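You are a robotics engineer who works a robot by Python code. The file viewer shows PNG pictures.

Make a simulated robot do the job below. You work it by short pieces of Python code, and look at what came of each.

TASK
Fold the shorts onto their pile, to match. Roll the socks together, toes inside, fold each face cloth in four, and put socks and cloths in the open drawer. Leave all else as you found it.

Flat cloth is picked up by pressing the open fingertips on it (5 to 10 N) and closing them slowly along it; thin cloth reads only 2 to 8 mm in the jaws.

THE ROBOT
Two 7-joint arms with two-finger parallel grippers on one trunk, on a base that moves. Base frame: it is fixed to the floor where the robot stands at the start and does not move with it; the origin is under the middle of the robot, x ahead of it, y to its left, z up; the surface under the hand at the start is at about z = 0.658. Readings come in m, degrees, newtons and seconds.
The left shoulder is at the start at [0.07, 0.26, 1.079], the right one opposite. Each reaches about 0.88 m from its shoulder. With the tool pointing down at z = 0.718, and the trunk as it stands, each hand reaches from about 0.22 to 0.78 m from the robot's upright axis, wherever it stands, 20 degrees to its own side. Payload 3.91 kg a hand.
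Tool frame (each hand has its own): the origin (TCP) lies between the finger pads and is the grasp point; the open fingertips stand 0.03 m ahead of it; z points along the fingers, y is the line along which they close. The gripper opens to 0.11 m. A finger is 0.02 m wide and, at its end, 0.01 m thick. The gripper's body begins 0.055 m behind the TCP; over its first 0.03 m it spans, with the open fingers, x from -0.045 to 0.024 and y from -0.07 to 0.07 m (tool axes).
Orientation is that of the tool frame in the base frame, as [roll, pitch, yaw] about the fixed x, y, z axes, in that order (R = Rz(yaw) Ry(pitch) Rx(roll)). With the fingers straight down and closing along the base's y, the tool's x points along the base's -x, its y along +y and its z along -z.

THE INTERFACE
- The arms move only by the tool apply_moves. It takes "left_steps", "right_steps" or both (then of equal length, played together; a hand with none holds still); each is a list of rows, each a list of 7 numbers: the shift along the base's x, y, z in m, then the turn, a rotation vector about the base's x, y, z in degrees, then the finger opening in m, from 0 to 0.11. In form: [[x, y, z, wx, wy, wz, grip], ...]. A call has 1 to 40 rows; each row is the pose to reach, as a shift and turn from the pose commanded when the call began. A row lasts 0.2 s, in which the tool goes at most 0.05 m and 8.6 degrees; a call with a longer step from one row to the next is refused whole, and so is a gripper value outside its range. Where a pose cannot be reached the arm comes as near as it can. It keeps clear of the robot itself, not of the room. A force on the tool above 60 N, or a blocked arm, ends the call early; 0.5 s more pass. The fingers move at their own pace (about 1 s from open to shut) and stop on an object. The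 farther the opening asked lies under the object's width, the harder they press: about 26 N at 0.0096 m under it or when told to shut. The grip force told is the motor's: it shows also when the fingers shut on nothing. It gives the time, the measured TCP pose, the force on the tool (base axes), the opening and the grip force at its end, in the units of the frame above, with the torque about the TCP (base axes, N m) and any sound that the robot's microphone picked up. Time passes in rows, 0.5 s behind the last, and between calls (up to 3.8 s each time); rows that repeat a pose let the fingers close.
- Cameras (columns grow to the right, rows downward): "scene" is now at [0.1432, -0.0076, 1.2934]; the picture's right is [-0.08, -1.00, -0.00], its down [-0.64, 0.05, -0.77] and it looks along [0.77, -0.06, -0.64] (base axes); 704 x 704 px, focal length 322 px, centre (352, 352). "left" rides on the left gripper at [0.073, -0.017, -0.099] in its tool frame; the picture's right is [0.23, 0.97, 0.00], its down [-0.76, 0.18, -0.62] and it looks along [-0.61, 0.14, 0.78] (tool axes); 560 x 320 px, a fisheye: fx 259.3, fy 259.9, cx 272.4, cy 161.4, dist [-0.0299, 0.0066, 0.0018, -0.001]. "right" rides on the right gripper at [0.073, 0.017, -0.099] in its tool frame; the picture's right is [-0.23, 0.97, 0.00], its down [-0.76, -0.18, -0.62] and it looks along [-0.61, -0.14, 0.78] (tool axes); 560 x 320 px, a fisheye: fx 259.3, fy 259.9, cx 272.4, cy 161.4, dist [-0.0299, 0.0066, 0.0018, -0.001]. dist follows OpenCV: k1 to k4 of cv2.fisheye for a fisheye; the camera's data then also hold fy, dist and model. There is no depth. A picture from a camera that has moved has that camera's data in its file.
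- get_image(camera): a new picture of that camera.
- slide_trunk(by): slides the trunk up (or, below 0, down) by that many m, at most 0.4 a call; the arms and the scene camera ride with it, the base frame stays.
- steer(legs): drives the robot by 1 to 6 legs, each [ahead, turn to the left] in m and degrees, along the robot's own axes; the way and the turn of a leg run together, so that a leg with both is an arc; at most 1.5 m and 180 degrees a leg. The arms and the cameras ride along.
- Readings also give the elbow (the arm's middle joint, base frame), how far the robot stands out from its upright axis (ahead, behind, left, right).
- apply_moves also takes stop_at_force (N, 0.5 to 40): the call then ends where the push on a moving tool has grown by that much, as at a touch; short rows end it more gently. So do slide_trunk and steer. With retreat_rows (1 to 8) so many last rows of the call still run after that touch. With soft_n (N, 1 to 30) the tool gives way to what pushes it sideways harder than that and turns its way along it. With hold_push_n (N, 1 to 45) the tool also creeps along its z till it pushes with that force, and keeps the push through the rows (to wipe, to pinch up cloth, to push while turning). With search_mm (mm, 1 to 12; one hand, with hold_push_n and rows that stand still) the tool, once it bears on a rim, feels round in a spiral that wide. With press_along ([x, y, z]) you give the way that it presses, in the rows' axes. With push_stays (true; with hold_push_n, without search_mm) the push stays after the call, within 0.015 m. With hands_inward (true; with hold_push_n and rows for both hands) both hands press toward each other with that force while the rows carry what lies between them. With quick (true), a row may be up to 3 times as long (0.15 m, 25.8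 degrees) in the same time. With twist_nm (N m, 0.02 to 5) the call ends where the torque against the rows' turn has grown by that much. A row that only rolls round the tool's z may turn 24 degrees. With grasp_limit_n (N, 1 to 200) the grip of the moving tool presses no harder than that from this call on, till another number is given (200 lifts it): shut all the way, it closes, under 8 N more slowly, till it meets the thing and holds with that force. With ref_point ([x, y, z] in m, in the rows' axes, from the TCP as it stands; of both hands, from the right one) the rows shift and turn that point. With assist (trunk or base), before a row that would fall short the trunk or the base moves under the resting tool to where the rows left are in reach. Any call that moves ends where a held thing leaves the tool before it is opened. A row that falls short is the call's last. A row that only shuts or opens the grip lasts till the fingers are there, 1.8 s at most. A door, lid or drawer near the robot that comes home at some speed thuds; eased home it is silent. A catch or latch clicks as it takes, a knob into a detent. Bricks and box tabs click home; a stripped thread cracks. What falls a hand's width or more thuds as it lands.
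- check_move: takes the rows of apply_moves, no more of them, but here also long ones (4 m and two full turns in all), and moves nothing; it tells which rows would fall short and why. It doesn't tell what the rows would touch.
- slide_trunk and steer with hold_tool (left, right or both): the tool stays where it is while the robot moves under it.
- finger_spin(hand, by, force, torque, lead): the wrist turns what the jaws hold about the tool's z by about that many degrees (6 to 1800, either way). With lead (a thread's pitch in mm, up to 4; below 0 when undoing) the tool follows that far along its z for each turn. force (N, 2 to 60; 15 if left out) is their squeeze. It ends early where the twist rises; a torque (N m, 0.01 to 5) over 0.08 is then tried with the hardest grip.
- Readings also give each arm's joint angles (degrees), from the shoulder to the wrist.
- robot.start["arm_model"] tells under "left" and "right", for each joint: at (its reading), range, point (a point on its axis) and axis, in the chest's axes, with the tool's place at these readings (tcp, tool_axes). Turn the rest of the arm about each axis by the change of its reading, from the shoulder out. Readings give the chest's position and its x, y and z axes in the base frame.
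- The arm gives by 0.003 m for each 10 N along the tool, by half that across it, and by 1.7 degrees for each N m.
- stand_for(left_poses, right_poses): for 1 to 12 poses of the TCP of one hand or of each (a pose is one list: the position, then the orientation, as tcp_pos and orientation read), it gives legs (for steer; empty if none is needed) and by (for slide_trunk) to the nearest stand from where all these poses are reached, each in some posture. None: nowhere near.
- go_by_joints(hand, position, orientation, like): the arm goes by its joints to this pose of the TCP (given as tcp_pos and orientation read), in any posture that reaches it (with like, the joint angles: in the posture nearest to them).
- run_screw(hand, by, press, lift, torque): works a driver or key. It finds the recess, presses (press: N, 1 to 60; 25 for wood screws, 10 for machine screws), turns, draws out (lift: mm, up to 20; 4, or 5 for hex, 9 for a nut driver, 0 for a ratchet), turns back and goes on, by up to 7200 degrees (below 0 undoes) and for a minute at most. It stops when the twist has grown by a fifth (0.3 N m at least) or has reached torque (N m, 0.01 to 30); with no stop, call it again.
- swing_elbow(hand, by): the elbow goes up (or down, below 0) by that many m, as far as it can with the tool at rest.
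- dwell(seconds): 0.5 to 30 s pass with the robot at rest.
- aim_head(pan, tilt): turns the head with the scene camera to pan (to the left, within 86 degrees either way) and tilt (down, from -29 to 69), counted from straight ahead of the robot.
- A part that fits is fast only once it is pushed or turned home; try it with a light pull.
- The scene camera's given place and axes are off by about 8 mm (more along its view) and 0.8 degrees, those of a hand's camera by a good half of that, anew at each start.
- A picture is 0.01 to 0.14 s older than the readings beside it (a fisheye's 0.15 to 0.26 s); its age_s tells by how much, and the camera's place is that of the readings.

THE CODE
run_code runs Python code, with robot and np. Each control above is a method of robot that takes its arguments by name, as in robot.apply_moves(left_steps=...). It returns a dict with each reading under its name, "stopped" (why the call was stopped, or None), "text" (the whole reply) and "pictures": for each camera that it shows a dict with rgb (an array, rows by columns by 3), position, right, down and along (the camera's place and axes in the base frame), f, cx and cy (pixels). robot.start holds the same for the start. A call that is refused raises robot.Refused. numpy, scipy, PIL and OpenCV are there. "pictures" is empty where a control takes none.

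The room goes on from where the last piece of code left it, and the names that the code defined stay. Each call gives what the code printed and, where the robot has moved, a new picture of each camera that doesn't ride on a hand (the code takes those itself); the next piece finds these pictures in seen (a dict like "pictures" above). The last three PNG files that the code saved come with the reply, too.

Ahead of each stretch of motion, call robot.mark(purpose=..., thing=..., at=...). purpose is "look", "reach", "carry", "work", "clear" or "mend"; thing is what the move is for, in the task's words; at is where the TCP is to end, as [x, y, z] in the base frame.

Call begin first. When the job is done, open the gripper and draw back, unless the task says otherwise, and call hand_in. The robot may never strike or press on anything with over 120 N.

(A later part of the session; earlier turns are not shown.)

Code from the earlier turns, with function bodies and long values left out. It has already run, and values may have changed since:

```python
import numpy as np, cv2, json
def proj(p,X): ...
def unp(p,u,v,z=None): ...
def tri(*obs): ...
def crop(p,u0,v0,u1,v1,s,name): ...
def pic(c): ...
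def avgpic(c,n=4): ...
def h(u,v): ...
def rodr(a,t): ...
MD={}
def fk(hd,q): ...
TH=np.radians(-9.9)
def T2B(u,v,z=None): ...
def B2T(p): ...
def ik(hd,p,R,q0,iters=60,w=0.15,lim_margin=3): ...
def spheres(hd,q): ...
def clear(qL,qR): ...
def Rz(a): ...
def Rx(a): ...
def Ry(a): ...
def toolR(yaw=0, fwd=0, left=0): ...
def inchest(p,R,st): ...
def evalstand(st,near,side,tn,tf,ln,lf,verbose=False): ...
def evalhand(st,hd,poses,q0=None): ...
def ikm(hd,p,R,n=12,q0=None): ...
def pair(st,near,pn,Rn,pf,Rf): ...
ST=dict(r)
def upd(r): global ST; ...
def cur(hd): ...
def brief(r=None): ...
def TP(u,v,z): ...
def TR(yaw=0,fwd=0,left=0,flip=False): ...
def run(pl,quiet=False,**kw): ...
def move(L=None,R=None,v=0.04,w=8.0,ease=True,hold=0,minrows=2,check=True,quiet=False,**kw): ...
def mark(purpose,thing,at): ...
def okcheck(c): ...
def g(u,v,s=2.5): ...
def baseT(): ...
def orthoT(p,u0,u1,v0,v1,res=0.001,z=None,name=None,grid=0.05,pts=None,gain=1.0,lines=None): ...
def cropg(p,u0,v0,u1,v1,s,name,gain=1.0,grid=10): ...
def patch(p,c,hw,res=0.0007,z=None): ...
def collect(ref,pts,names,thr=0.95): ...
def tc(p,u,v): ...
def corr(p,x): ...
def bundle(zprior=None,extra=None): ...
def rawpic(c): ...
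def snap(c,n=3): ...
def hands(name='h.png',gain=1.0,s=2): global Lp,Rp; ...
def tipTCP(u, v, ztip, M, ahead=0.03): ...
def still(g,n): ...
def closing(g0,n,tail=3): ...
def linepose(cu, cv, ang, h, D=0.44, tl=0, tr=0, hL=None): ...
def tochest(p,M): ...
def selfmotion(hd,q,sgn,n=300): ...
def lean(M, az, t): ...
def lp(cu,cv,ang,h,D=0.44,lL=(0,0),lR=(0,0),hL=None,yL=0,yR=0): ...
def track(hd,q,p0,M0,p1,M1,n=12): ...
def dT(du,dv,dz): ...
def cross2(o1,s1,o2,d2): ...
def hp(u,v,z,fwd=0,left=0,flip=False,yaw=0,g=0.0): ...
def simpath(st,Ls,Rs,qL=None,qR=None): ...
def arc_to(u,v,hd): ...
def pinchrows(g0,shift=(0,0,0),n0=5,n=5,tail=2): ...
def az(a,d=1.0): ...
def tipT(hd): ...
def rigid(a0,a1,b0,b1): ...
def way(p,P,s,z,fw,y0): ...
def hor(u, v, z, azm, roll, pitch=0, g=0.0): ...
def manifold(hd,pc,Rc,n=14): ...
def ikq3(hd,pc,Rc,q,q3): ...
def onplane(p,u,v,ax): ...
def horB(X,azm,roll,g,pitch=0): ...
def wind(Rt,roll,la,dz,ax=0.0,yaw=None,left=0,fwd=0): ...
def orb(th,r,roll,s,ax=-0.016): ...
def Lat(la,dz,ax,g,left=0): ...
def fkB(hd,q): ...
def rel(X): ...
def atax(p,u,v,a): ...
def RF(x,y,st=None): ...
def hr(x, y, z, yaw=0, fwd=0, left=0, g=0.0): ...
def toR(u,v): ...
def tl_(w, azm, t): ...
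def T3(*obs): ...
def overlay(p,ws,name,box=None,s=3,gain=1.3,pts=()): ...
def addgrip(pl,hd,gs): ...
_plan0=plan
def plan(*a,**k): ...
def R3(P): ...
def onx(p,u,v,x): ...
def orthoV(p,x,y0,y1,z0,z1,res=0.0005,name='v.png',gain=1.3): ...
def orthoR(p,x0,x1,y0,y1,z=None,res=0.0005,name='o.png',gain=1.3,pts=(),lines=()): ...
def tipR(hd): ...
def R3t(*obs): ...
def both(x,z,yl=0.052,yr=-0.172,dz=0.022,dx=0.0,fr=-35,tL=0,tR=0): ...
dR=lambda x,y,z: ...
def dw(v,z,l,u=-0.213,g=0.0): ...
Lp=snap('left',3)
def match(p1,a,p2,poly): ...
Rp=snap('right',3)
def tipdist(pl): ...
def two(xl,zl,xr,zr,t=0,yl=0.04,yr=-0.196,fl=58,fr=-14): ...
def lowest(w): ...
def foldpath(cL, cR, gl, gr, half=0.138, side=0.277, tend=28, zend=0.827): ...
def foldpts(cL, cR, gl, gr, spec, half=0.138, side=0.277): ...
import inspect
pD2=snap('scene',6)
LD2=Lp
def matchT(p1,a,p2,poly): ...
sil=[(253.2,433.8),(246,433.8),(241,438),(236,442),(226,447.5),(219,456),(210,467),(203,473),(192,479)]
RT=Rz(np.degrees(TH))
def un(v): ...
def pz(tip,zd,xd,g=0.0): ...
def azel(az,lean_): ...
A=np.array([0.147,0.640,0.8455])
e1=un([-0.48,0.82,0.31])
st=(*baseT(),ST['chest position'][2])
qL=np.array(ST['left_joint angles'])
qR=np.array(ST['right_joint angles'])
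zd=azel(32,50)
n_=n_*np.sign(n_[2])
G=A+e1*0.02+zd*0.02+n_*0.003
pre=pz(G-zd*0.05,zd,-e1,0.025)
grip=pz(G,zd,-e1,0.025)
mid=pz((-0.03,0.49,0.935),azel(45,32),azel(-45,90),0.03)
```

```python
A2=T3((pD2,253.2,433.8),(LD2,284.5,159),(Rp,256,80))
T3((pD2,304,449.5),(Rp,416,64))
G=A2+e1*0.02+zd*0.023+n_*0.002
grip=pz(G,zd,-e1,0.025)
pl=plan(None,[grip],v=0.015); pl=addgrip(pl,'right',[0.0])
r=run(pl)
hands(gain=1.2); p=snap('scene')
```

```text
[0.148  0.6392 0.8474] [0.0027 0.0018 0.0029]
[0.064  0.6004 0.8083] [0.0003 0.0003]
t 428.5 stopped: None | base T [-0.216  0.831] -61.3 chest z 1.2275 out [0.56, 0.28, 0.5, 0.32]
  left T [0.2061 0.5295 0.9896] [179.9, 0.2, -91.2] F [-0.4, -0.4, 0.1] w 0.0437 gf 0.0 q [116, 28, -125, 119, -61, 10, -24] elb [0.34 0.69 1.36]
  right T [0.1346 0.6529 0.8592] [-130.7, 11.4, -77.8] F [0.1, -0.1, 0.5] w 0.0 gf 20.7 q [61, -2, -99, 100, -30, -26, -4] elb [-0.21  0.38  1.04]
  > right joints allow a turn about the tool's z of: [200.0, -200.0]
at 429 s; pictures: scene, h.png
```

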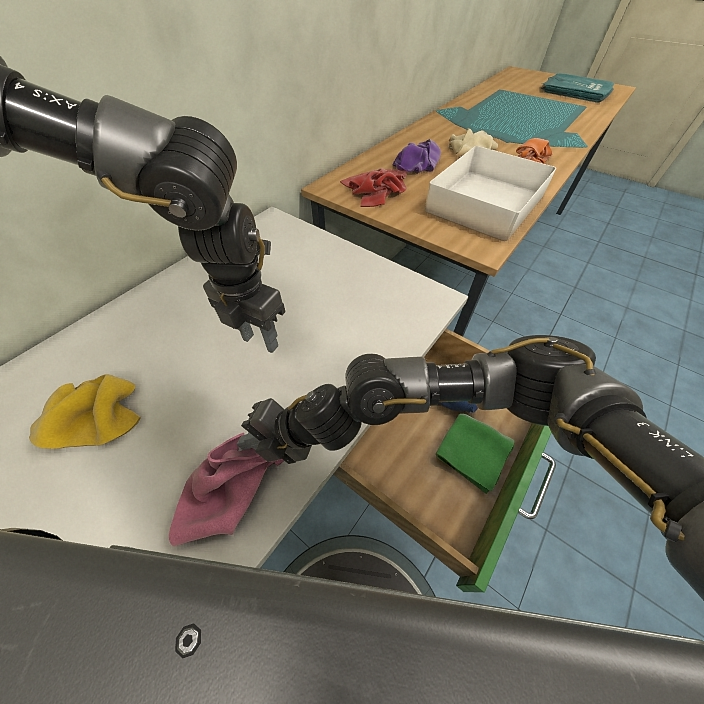

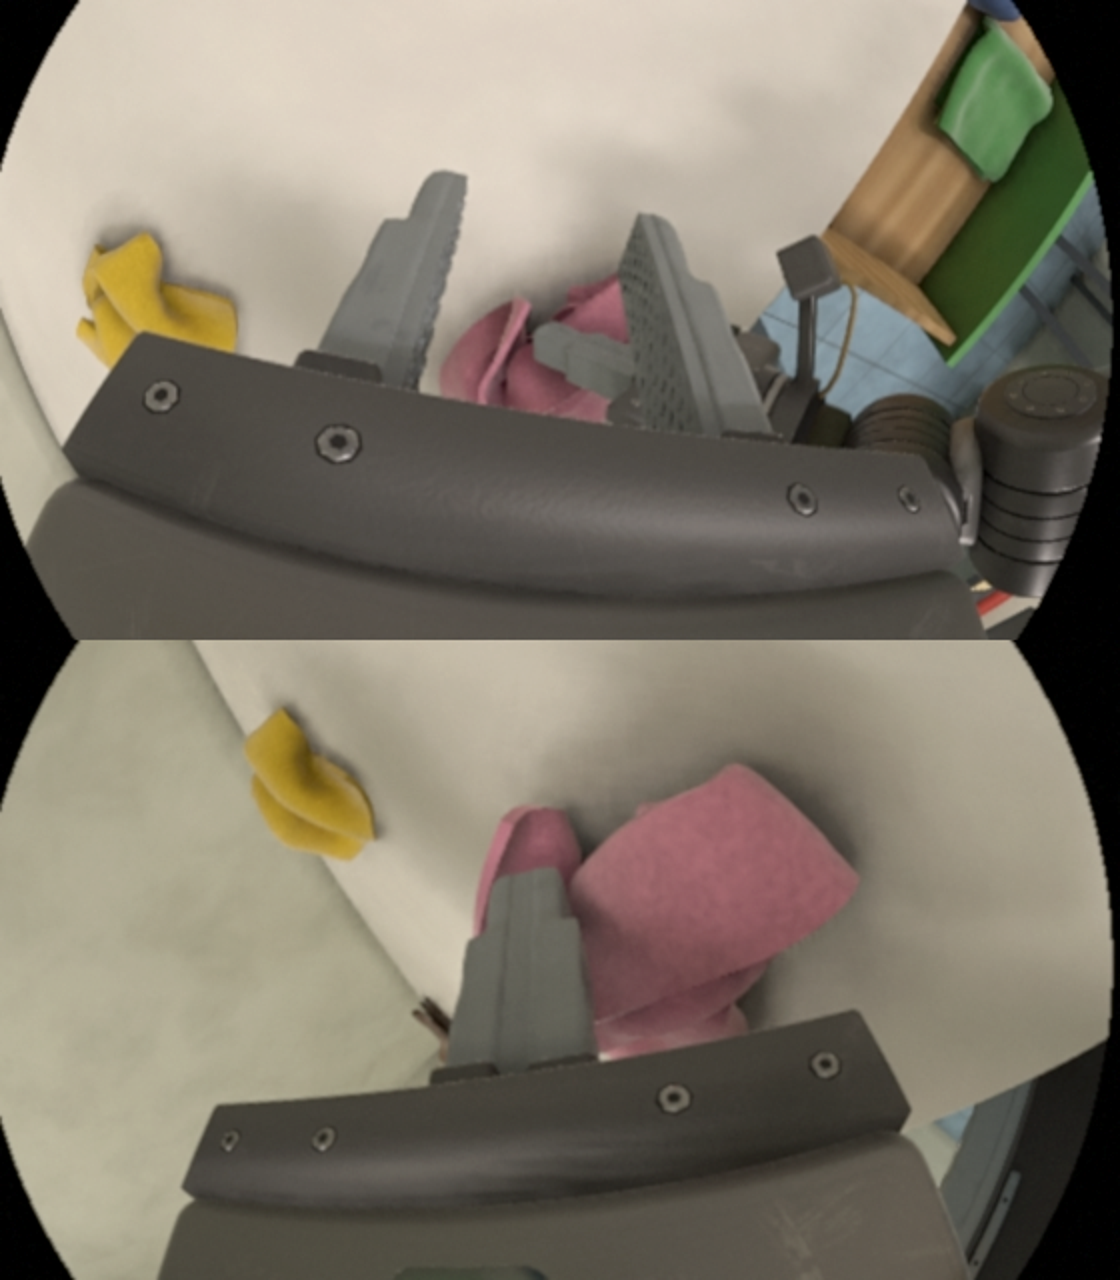

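```python
p=snap('scene',5)
cropg(p,170,400,310,550,8,'c.png',gain=1.3)
cropg(Lp,210,125,340,220,9,'c2.png',gain=1.2)
cropg(Rp,210,50,440,220,5,'c3.png',gain=1.2)
```

```text
at 429 s; pictures: c.png, c2.png, c3.png
```

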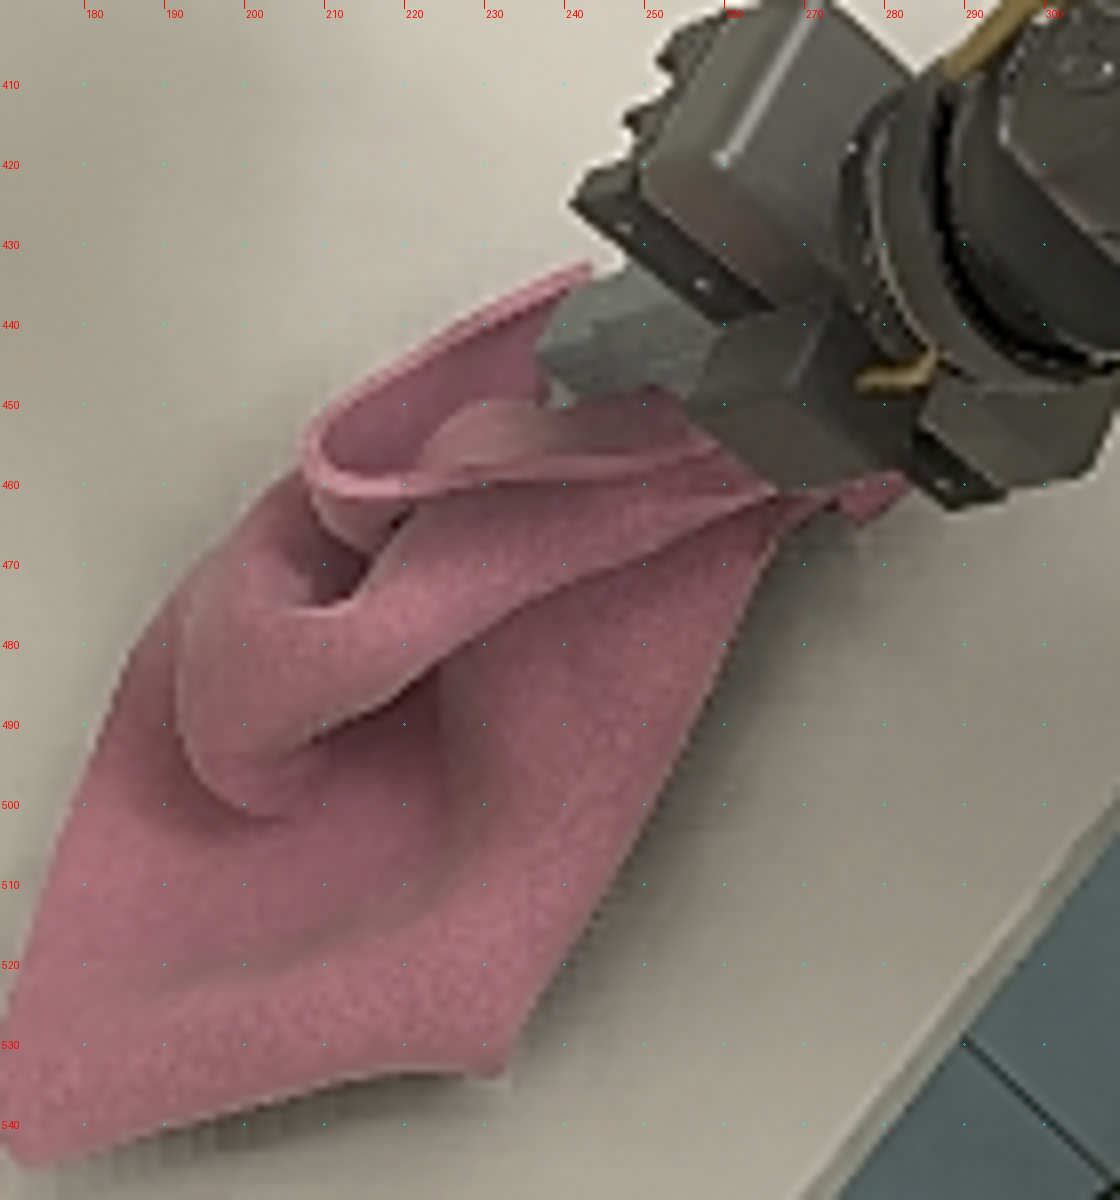

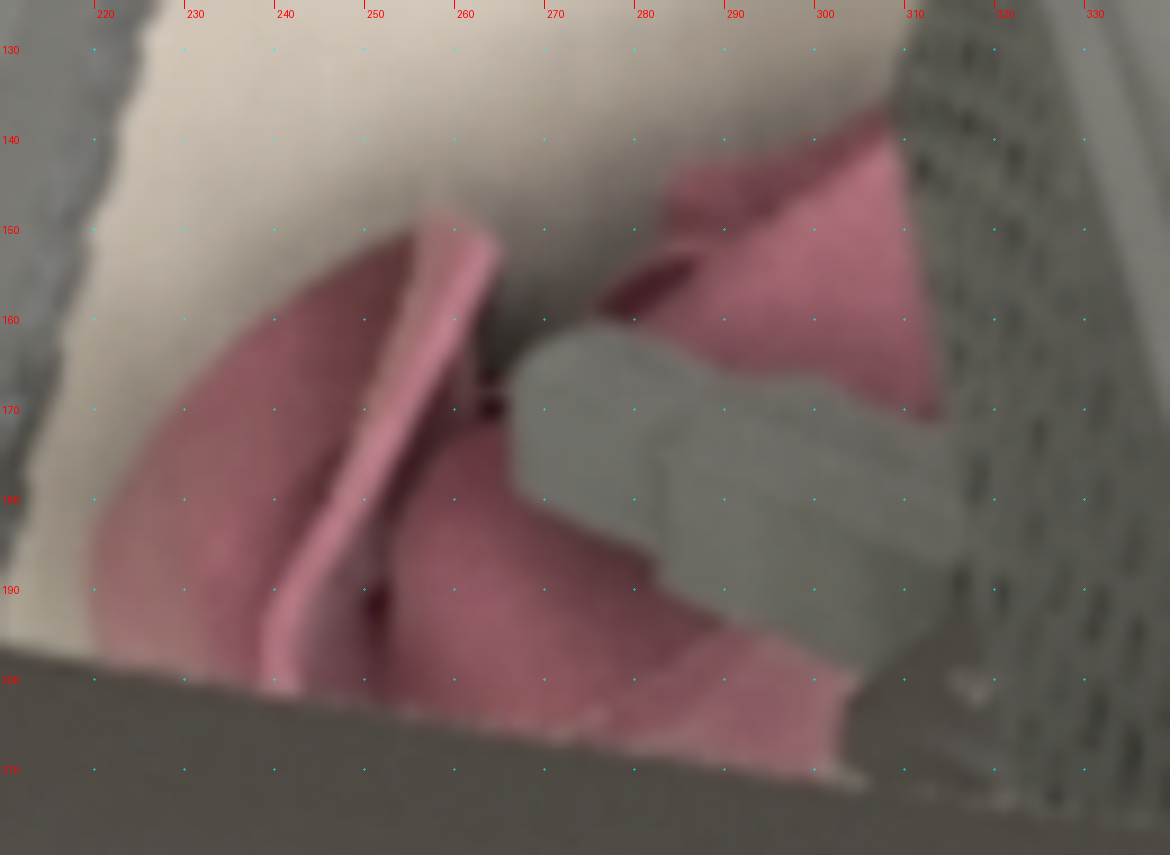

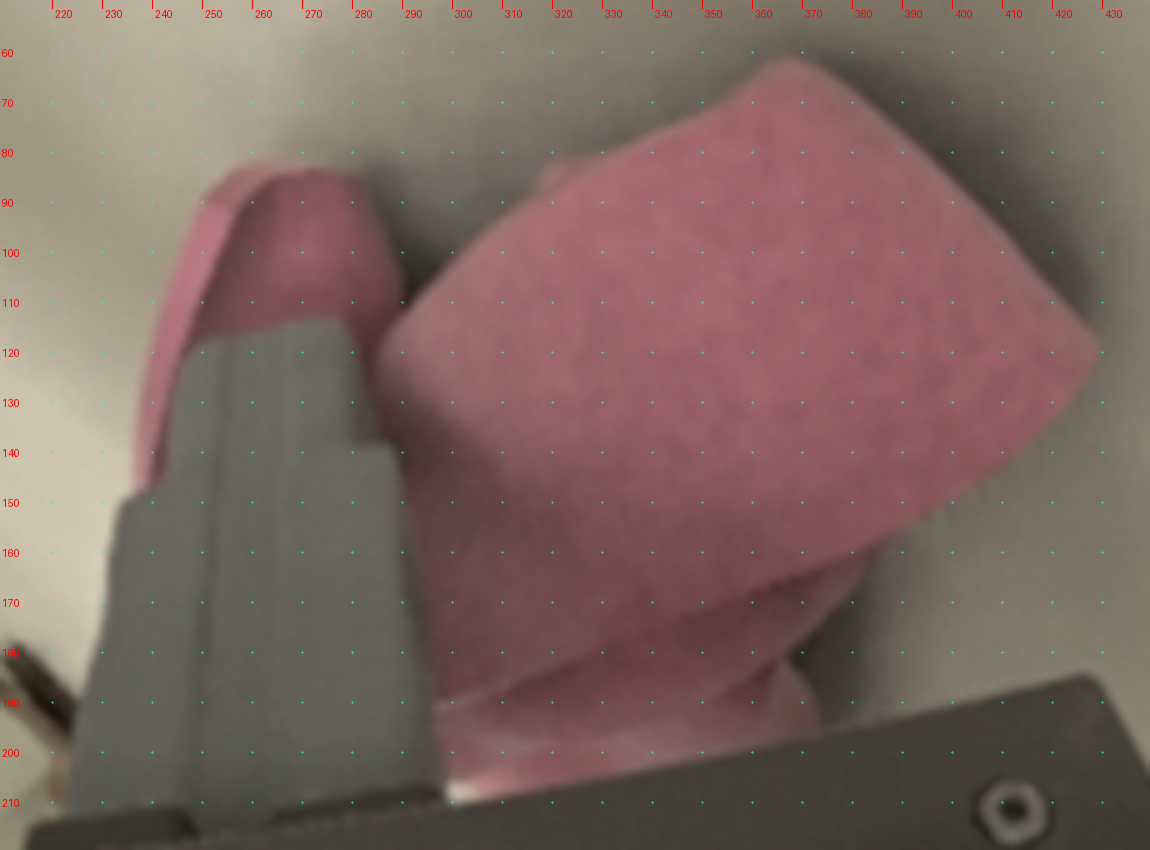

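```python
A=T3((p,243,433),(Lp,263.5,151.5),(Rp,252.5,92))
edge=[(243,433),(229,439.5),(218,446),(210,451.5),(208,456),(211,461),(222,461),(235,458.5),(255,456)]
for a in [(259,160),(254,170),(249,180),(243,189),(240.5,198)]: print(a,matchT(Lp,a,p,edge))
print('AD edge')
for a in [(257,148),(255,150),(246,154),(237,161)]: print(a,matchT(Lp,a,Rp,[(250,89),(255,84),(262,82),(272,83),(281,85),(286,95),(290,108)]))
for a in [(262,83),(281,85)]: print(a,matchT(Rp,a,Lp,[(262,150),(257,148),(255,150),(246,154),(237,161),(225,175)]))
print('loop',matchT(Lp,(283,204),p,edge[5:]),matchT(Lp,(292,195),p,edge[5:]),matchT(Rp,(300,190),p,edge[5:]))
print(tipT('right')); pp,M=cur('right'); 
for q in [(-0.045,0.025,-0.055),(-0.045,-0.025,-0.055),(-0.022,0.07,-0.055),(-0.022,-0.07,-0.055)]: print(B2T(pp+M@np.array(q)).round(3))
```

```text
[0.1707 0.6492 0.8304] [0.0009 0.0009 0.0001]
(259, 160) (array([0.1721, 0.6589, 0.8363]), 0.0003, array([238.1, 435.3]))
(254, 170) (array([0.1738, 0.6705, 0.8432]), 0.0001, array([231.8, 438.2]))
(249, 180) (array([0.1689, 0.7097, 0.8204]), 0.0001, array([220.9, 461. ]))
(243, 189) (array([0.1784, 0.6993, 0.8519]), 0.0001, array([216. , 447.4]))
(240.5, 198) (array([0.1761, 0.7183, 0.8504]), 0.0, array([208.6, 457. ]))
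AD edge
(257, 148) (array([0.1772, 0.6538, 0.82  ]), 0.0, array([258.2,  83.1]))
(255, 150) (array([0.1749, 0.6709, 0.8015]), 0.0, array([281.8,  86.5]))
(246, 154) (array([0.1825, 0.6895, 0.7918]), 0.0001, array([284.2,  91.5]))
(237, 161) (array([0.1896, 0.7149, 0.7815]), 0.0001, array([287.6, 100.2]))
(262, 83) (array([0.1766, 0.6557, 0.8173]), 0.0, array([257., 148.]))
(281, 85) (array([0.1743, 0.6681, 0.8025]), 0.0, array([256., 149.]))
loop (array([0.1263, 0.691 , 0.8666]), 0.0, array([237. , 458.3])) (array([0.1189, 0.6798, 0.8584]), 0.0004, array([246. , 457.1])) (array([0.1156, 0.6737, 0.8527]), 0.0, array([251. , 456.5]))
[0.15417695 0.66499555 0.840023  ]
[0.065 0.669 0.885]
[0.099 0.674 0.922]
[0.044 0.643 0.847]
[0.137 0.658 0.951]
at 429 s; pictures: none, as the robot has not moved
```

```python
def pr(tip,zd,xd,g=0.0):
    # robot-frame version of pz
    R_=Rz(baseT()[2]); u,v=RF(tip[0],tip[1]); return pz((u,v,tip[2]),R_@np.array(zd,float),R_@np.array(xd,float),g)
e1=un([0.08,0.88,0.47]); zd=un([0.2,0.43,-0.88])
G=A+e1*0.02+zd*0.022
pre=pz(G-zd*0.05,zd,-e1,0.022); grip=pz(G,zd,-e1,0.022)
m1=pz((0.143,0.652,0.868),azel(40,43),azel(-70,85),0.0)
L1=hr(0.49,0.30,0.99,yaw=10,left=-15,g=0.04); L2=hr(0.47,0.34,1.03,yaw=40,left=-25,fwd=-15,g=0.03)
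st=(*baseT(),ST['chest position'][2]); qL=np.array(ST['left_joint angles']); qR=np.array(ST['right_joint angles'])
simpath(st,[L1,L2,L2],[m1,pre,grip],qL,qR)
print(G,[R3(w[0]).round(3) for w in (L1,L2,pre)], (Rz(-baseT()[2])@RT.T@L2[1]).round(2))
print(robot.check_move(**plan([L1,L2,L2],[m1,pre,grip]))['text'])
```

```text
l [119, 50, -125, 114, -57, 17, -16] e0.000/0 d0.422 elb[0.4  0.82 1.34] r [69, -5, -95, 98, -44, -17, 5] e0.000/0 d0.490 elb[-0.19  0.37  1.09] [0.125 0.156]
 l [123, 65, -123, 112, -57, 28, -1] e0.000/0 d0.428 elb[0.41 0.91 1.31] r [75, -20, -93, 73, -64, 2, 37] e0.002/1 d0.563 elb[-0.11  0.43  1.14] [0.098 0.149]
 l [123, 65, -123, 112, -57, 28, -1] e0.000/0 d0.428 elb[0.41 0.91 1.31] r [66, -20, -91, 70, -62, -6, 30] e0.007/4 d0.572 elb[-0.12  0.44  1.09] [0.126 0.134]
[0.17665823 0.67624952 0.82045532] [array([0.489, 0.308, 1.019]), array([0.468, 0.354, 1.056]), array([0.347, 0.24 , 0.891])] [[ 0.81  0.58  0.06]
 [ 0.54 -0.69 -0.48]
 [-0.23  0.42 -0.88]]
right hand would fall short: row 12 (row 12: joint 2 at its end (1 is at the shoulder); short by 0.008 m and 0.0 degrees; the last pose is in reach with the trunk moved by -0.1 m; with assist the robot looks for a place from which the rows are in reach)
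at 429 s; pictures: scene
```

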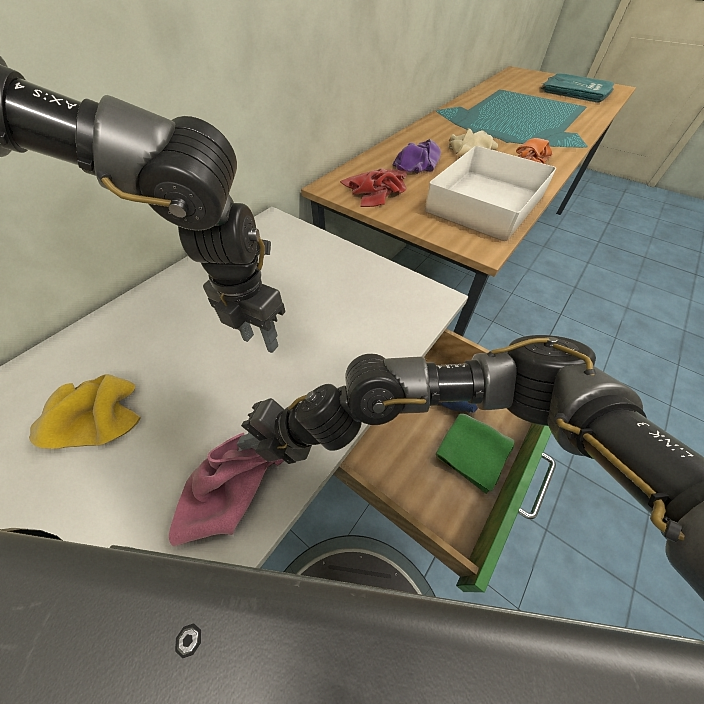

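```python
zd=un([0.14,0.43,-0.89]); G=A+e1*0.02+zd*0.022
pre=pz(G-zd*0.05,zd,-e1,0.022); grip=pz(G,zd,-e1,0.022)
l1=pz((0.215,0.56,0.95),un([0.03,0.1,-1]),(0.1,-1,0),0.035); l2=pz((0.19,0.62,0.915),un([0.1,0.3,-0.95]),-e1,0.022)
R1=pz((0.10,0.632,0.895),azel(32,50),azel(-65,80),0.0); R2=hr(0.38,0.02,0.97,yaw=-15,left=45,g=0.02); R3_=hr(0.44,-0.15,1.02,yaw=-25,left=40,fwd=-10,g=0.03)
simpath(st,[l1,l2,pre,grip],[R1,R2,R3_,R3_],qL,qR)
print(robot.check_move(**plan([l1,l2,pre,grip],[R1,R2,R3_,R3_]))['text'])
print((Rz(-baseT()[2])@RT.T@R3_[1]).round(2), (Rz(-baseT()[2])@RT.T@cur('right')[1]).round(2))
```

```text
l [116, 28, -127, 120, -63, 12, -28] e0.000/0 d0.397 elb[0.34 0.69 1.36] r [68, 6, -95, 114, -37, -27, 3] e0.000/0 d0.427 elb[-0.25  0.33  1.08] [0.062 0.141]
 l [111, 21, -130, 124, -66, 14, -31] e0.000/0 d0.377 elb[0.31 0.65 1.34] r [83, 27, -93, 137, -48, -31, 21] e0.000/0 d0.316 elb[-0.37  0.27  1.19] [0.136 0.145]
 l [102, 15, -132, 122, -66, 13, -26] e0.000/0 d0.385 elb[0.29 0.61 1.29] r [92, 56, -89, 130, -50, 6, 9] e0.000/0 d0.350 elb[-0.56  0.29  1.24] [0.251 0.171]
 l [96, 16, -136, 121, -65, 6, -27] e0.000/0 d0.391 elb[0.29 0.61 1.25] r [92, 56, -89, 130, -50, 6, 9] e0.000/0 d0.350 elb[-0.56  0.29  1.24] [0.261 0.155]
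every row is in reach
[[ 0.94 -0.32  0.11]
 [-0.32 -0.69  0.65]
 [-0.13 -0.64 -0.75]] [[ 0.97 -0.22 -0.04]
 [-0.11 -0.63  0.77]
 [-0.2  -0.74 -0.64]]
at 429 s; pictures: scene
```

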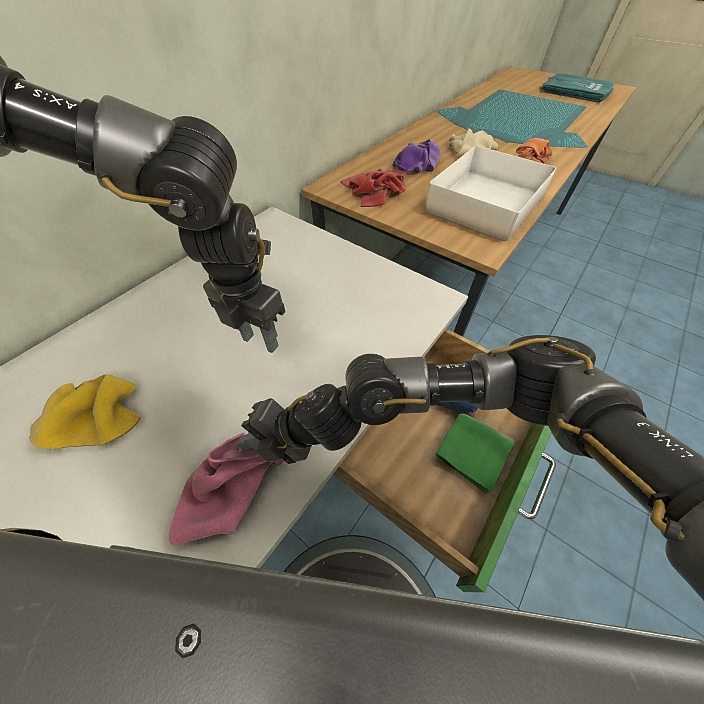

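```python
R2=hr(0.40,0.03,0.97,yaw=-35,left=35,fwd=-25,g=0.02); R3_=hr(0.46,-0.17,1.0,yaw=-90,fwd=-55,g=0.03)
l0=(*cur('left'),0.044); l2=pz((0.203,0.575,0.945),un([0.04,0.15,-1]),(0.08,-1,0),0.035)
pre=pz(G-zd*0.06,zd,-e1,0.022)
simpath(st,[l0,l2,pre],[R1,R2,R3_],qL,qR)
mark('mend','pink face cloth',grip[0])
r=move(L=[l0,l2,pre],R=[R1,R2,R3_])
hands(gain=1.2); p=snap('scene')
overlay(Lp,[grip],'c.png',box=(150,20,420,220),s=5)
overlay(p,[grip],'c2.png',box=(170,390,320,550),s=7)
```

```text
l [116, 29, -125, 118, -61, 10, -25] e0.000/0 d0.403 elb[0.34 0.7  1.36] r [68, 6, -95, 114, -37, -27, 3] e0.000/0 d0.427 elb[-0.25  0.33  1.08] [0.071 0.141]
 l [115, 27, -127, 122, -64, 13, -26] e0.000/0 d0.388 elb[0.33 0.68 1.36] r [83, 27, -88, 124, -50, -7, 29] e0.000/0 d0.381 elb[-0.37  0.27  1.18] [0.132 0.205]
 l [103, 14, -132, 122, -67, 14, -26] e0.000/0 d0.385 elb[0.28 0.61 1.29] r [76, 61, -81, 117, -43, 23, 62] e0.000/0 d0.413 elb[-0.59  0.31  1.18] [0.289 0.174]
t 432.4 stopped: None | base T [-0.216  0.831] -61.3 chest z 1.2283 out [0.51, 0.28, 0.41, 0.65]
  left T [0.1629 0.6378 0.9002] [-174.3, 26.4, -105.4] F [-0.4, 0.0, 0.2] w 0.0238 gf 0.0 q [103, 14, -131, 122, -67, 14, -26] elb [0.29 0.61 1.29]
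  right T [-0.1666  0.3335  1.0173] [-179.5, 54.7, -160.7] F [0.2, 0.3, 0.3] w 0.029 gf 0.1 q [78, 62, -83, 118, -42, 23, 62] elb [-0.59  0.31  1.19]
  > left joints allow a turn about the tool's z of: [140.0, -190.0]
  > right joints allow a turn about the tool's z of: [110.0, -230.0]
at 432 s; pictures: scene, h.png, c.png, c2.png
```

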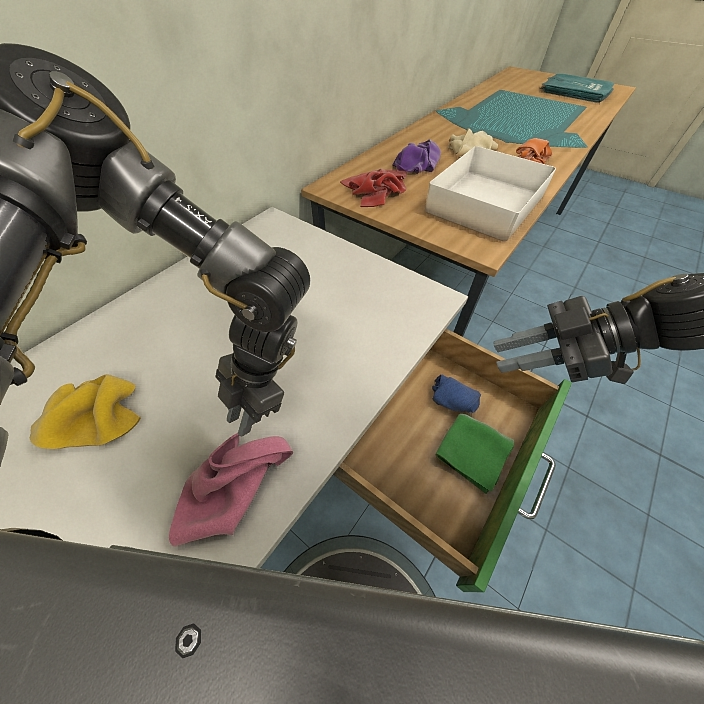

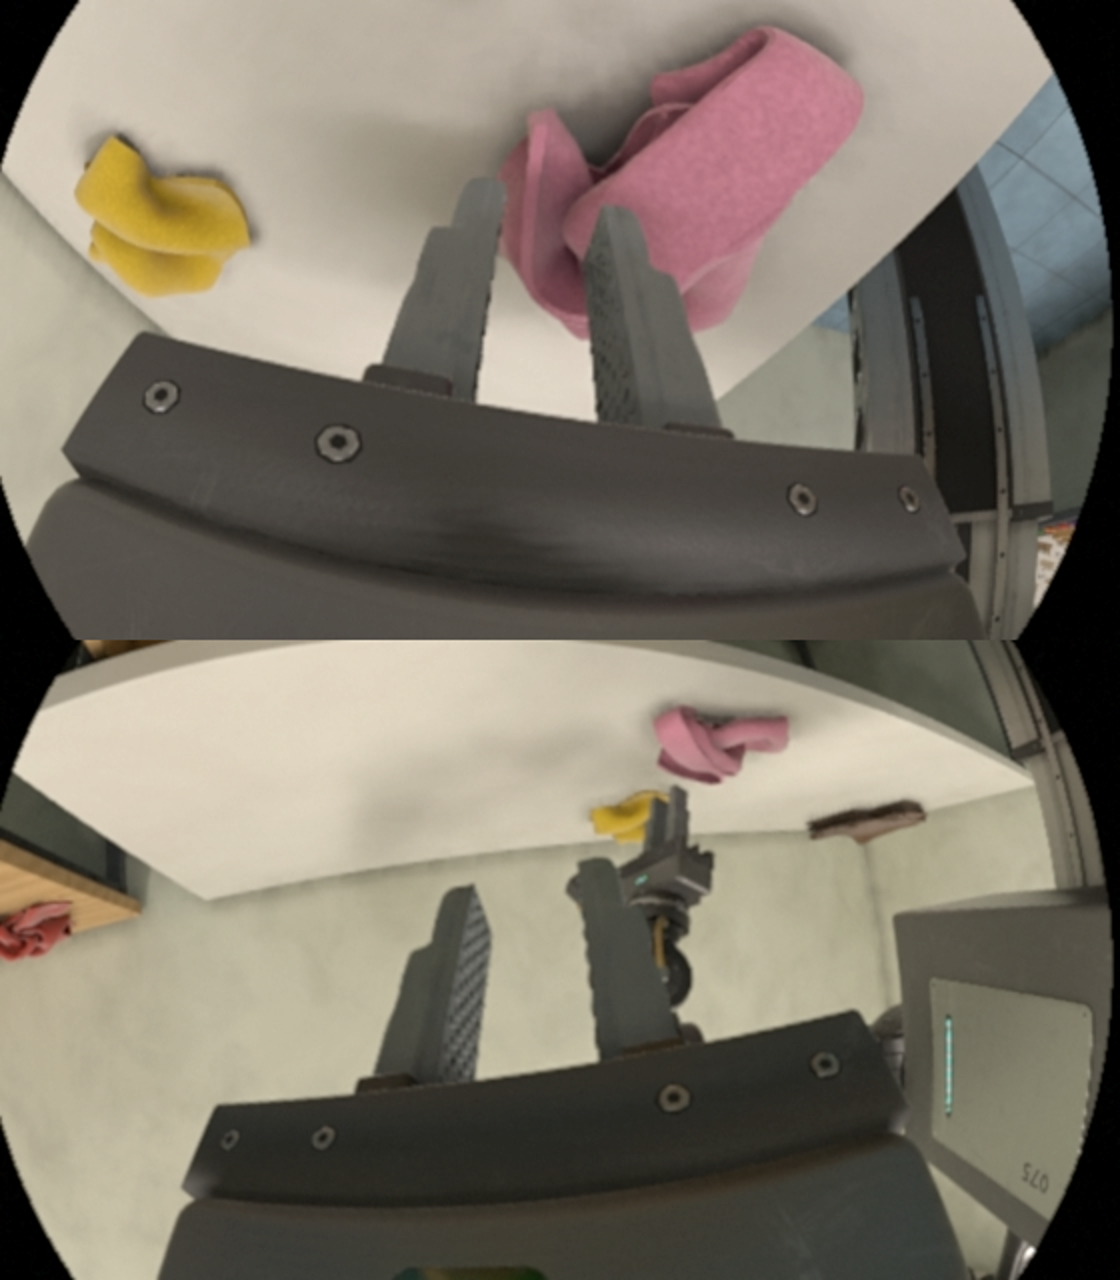

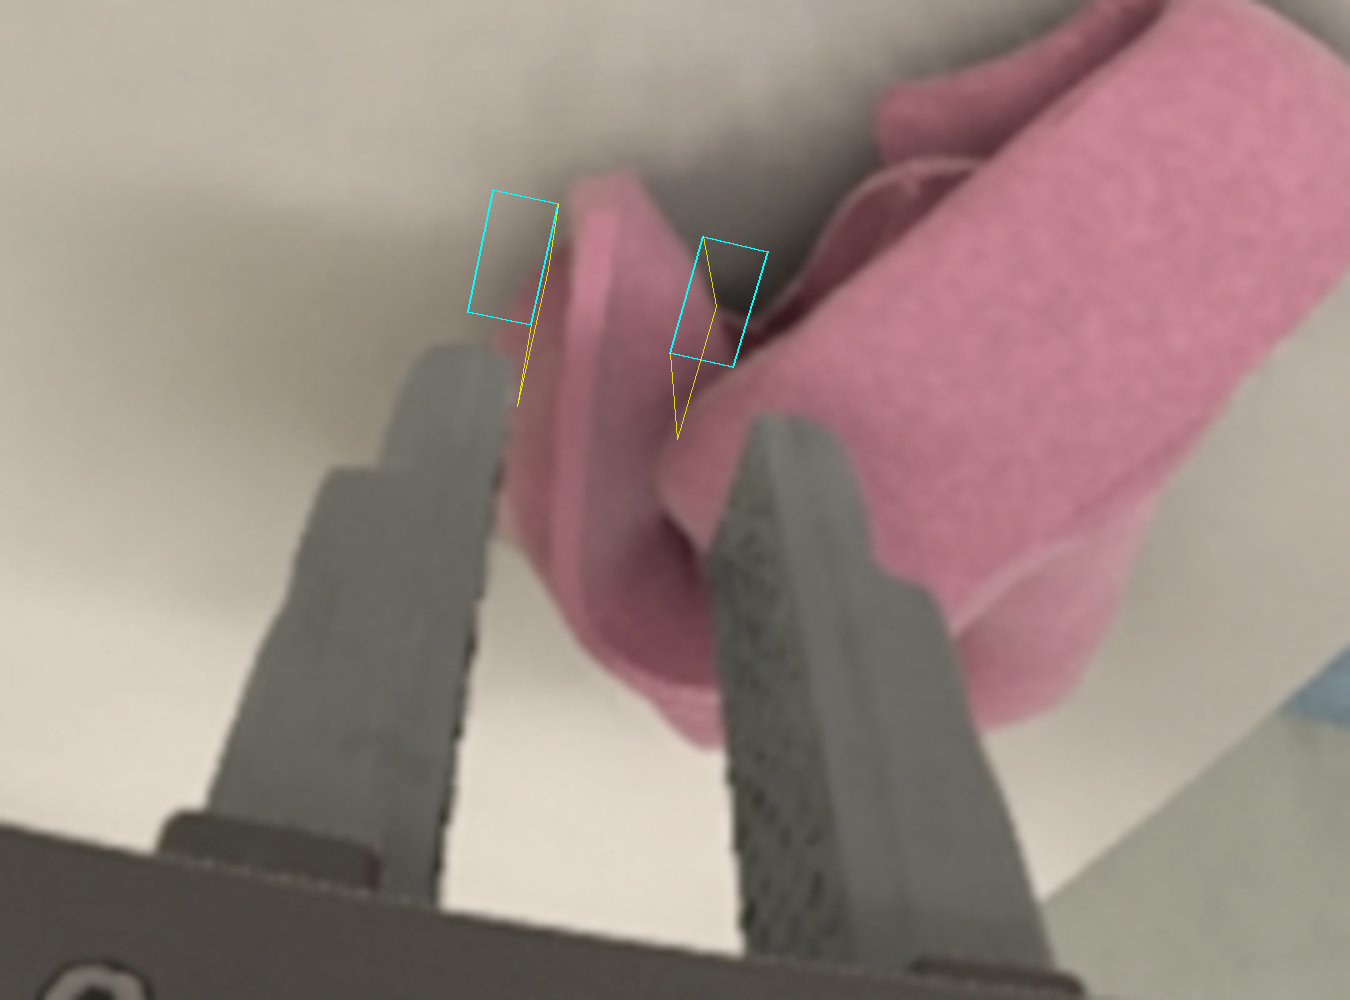

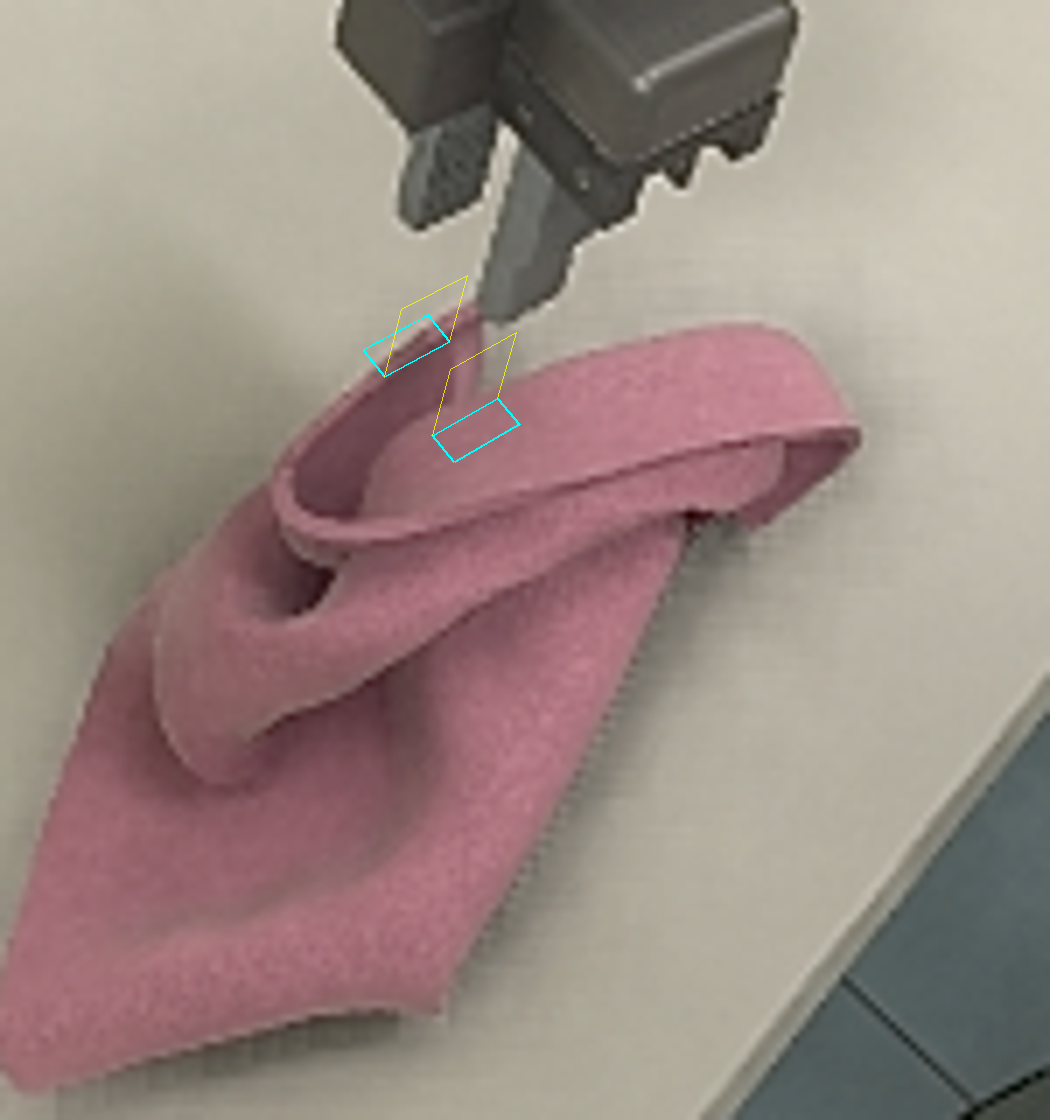

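```python
A=T3((p,238.5,434),(Lp,269,63))
sil=[(222,463),(223.5,457),(227,451.5),(233,448),(245,443),(260,439)]
for a in [(282.5,115),(286,104),(293,96),(302,91)]: print(a,matchT(Lp,a,p,sil))
edge=[(238.5,434),(229,439.5),(218,446),(212,453),(210,460),(214,466),(222,467),(235,464)]
for a in [(267,80),(265,100),(263,120),(265,140)]: print(a,matchT(Lp,a,p,edge))
G=A+e1*0.019+zd*0.022+np.array([0.001,0,0]); grip=pz(G,zd,-e1,0.022); print(G)
for y in (-0.021,-0.011,0.011,0.021):
  print([B2T(grip[0]+grip[1]@np.array([x,y,0.03])).round(3) for x in(-0.01,0.01)])
```

```text
[0.1777 0.6559 0.8291] [0.0001 0.0001]
(282.5, 115) (array([0.1623, 0.6987, 0.8387]), 0.0, array([224.7, 455.1]))
(286, 104) (array([0.1611, 0.6838, 0.8392]), 0.0001, array([231.5, 448.9]))
(293, 96) (array([0.1575, 0.6752, 0.8378]), 0.0002, array([236.6, 446.5]))
(302, 91) (array([0.1521, 0.6665, 0.8391]), 0.0001, array([242. , 444.2]))
(267, 80) (array([0.177 , 0.6656, 0.8362]), 0.0001, array([233.8, 436.8]))
(265, 100) (array([0.176 , 0.6771, 0.8447]), 0.0, array([227.9, 440.2]))
(263, 120) (array([0.1751, 0.6896, 0.8533]), 0.0001, array([221.3, 444. ]))
(265, 140) (array([0.171 , 0.6995, 0.8635]), 0.0, array([216.5, 447.8]))
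[0.18327883 0.68204884 0.81845524]
[array([0.205, 0.688, 0.825]), array([0.203, 0.67 , 0.816])]
[array([0.195, 0.689, 0.824]), array([0.193, 0.672, 0.815])]
[array([0.173, 0.692, 0.822]), array([0.172, 0.675, 0.813])]
[array([0.163, 0.694, 0.821]), array([0.162, 0.676, 0.812])]
at 432 s; pictures: none, as the robot has not moved
```

```python
zd2=un([0.08,0.45,-0.89]); e1=un([-0.02,0.86,0.51])
G=A+e1*0.0175+zd2*0.022+np.array([0.0005,0,0])
p1=pz(G-zd2*0.032,zd2,-e1,0.019); grip=pz(G,zd2,-e1,0.019)
pl=plan([p1,grip],None,v=0.015); pl=addgrip(pl,'left',[0.0])
r=run(pl)
hands(gain=1.2); p=snap('scene'); cropg(p,170,390,320,550,7,'c2.png',gain=1.3)
```

```text
t 439.2 stopped: None | base T [-0.216  0.831] -61.3 chest z 1.2283 out [0.51, 0.28, 0.45, 0.65]
  left T [0.177  0.6668 0.8452] [-175.3, 26.8, -99.2] F [-0.3, 0.0, 0.2] w 0.0035 gf 5.5 q [93, 21, -130, 119, -69, 7, -26] elb [0.32 0.63 1.23]
  right T [-0.1666  0.3337  1.0171] [-179.5, 54.7, -160.6] F [0.2, 0.2, 0.1] w 0.029 gf 0.0 q [78, 62, -83, 118, -42, 22, 62] elb [-0.59  0.31  1.19]
  > left joints allow a turn about the tool's z of: [150.0, -190.0]
at 439 s; pictures: scene, h.png, c2.png
```

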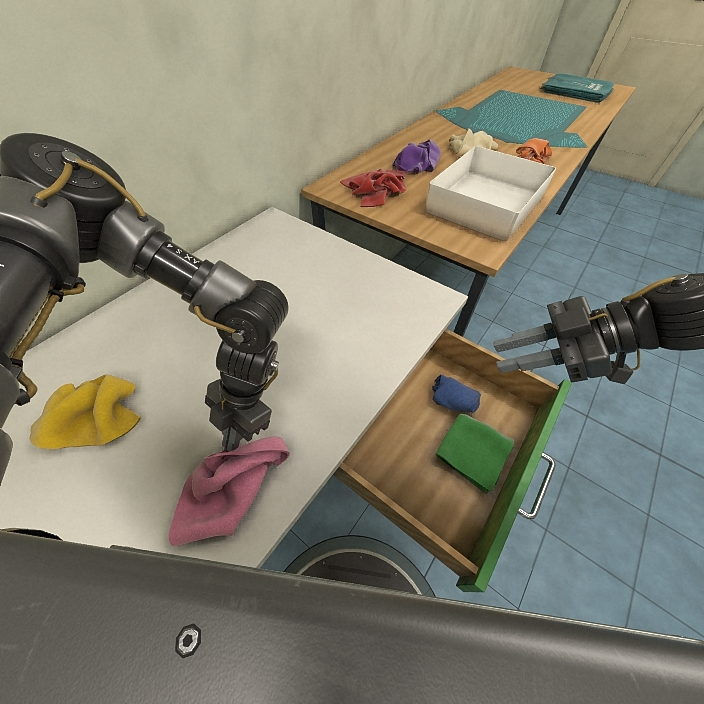

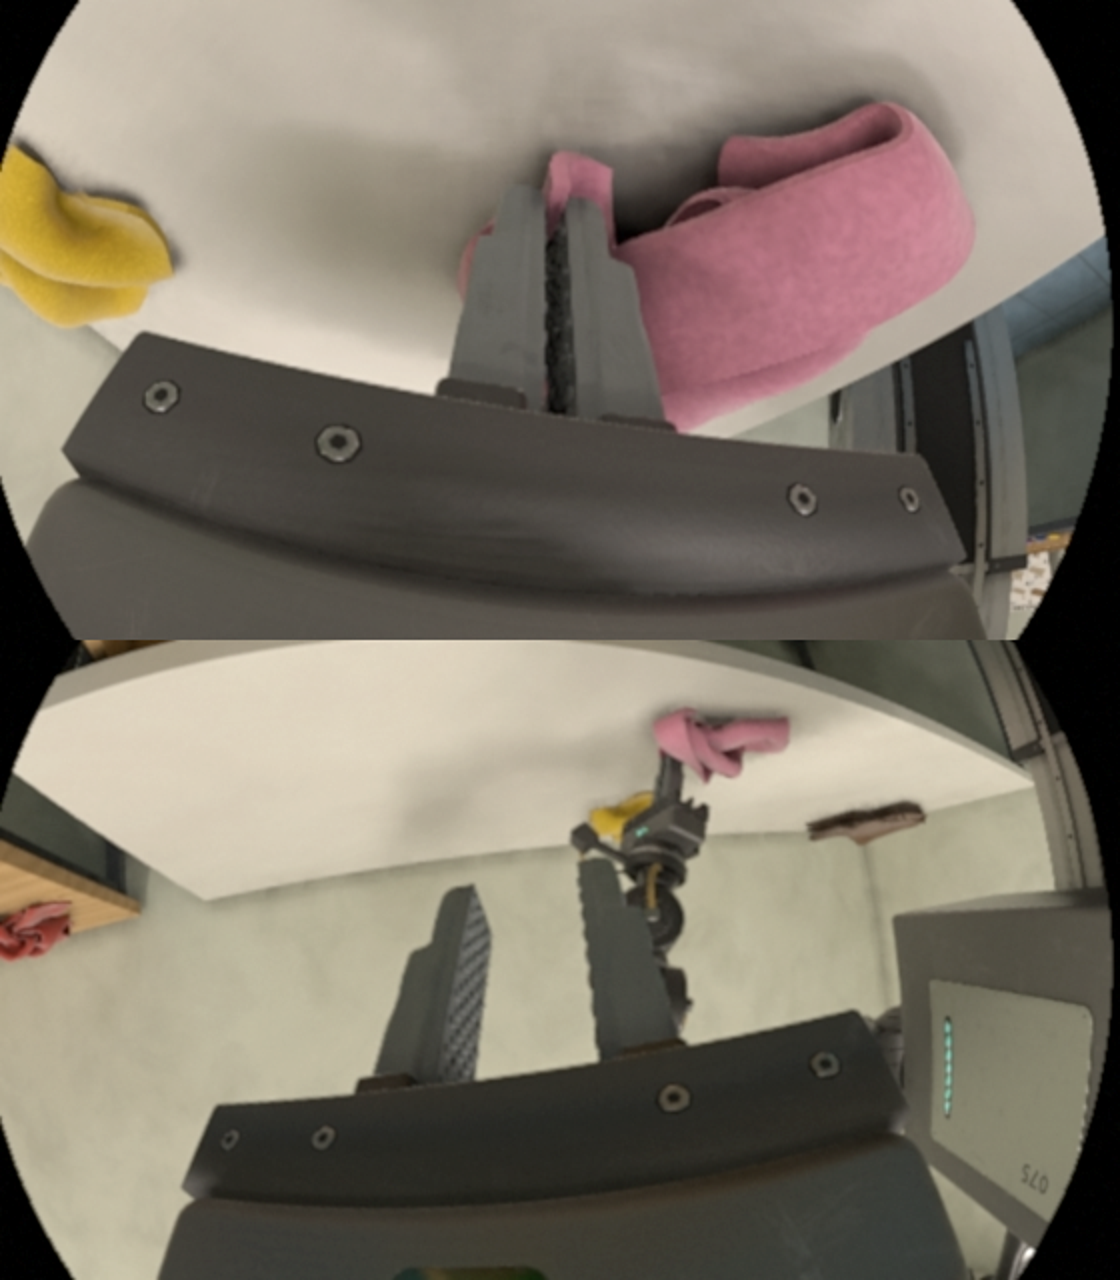

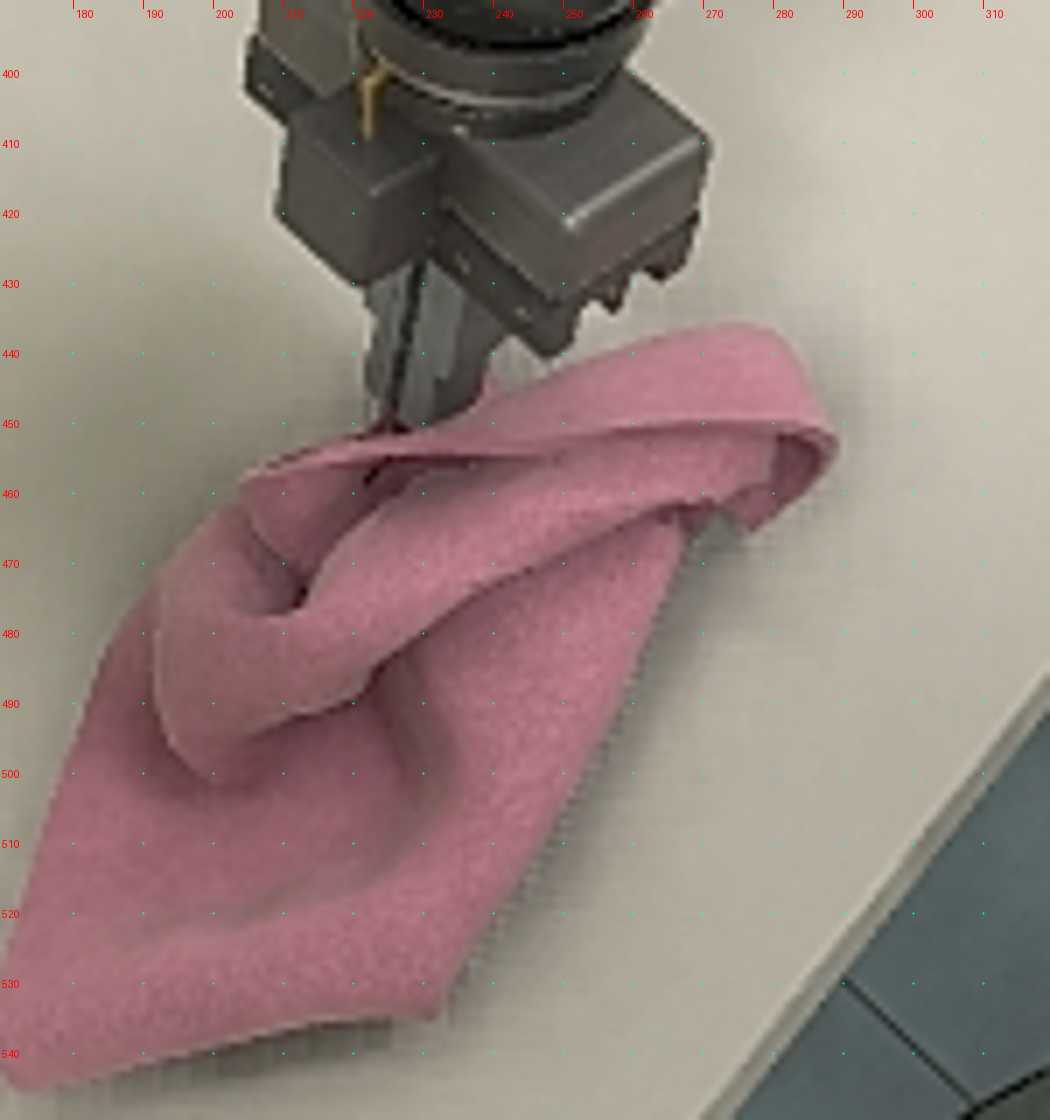

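```python
Lp=snap('left',5)
cropg(Lp,240,60,330,150,12,'c.png',gain=1.4)
r=robot.get_image(camera='left'); print(r['text'][:600])
pp,M=cur('left')
for z in (0.03,0.025,0.02,0.015,0.01,0.0): print(z,proj(Lp,np.array([pp+M@np.array([x,0,z]) for x in (0.02,0.01,0,-0.01)])).round(0).tolist())
```

```text
taken
0.03 [[281.0, 79.0], [276.0, 96.0], [272.0, 112.0], [268.0, 127.0]]
0.025 [[281.0, 83.0], [276.0, 100.0], [272.0, 116.0], [268.0, 132.0]]
0.02 [[281.0, 86.0], [276.0, 104.0], [272.0, 121.0], [268.0, 136.0]]
0.015 [[282.0, 90.0], [277.0, 109.0], [272.0, 126.0], [267.0, 142.0]]
0.01 [[282.0, 94.0], [277.0, 113.0], [272.0, 131.0], [267.0, 147.0]]
0.0 [[283.0, 104.0], [277.0, 124.0], [272.0, 143.0], [267.0, 159.0]]
at 439 s; pictures: c.png
```

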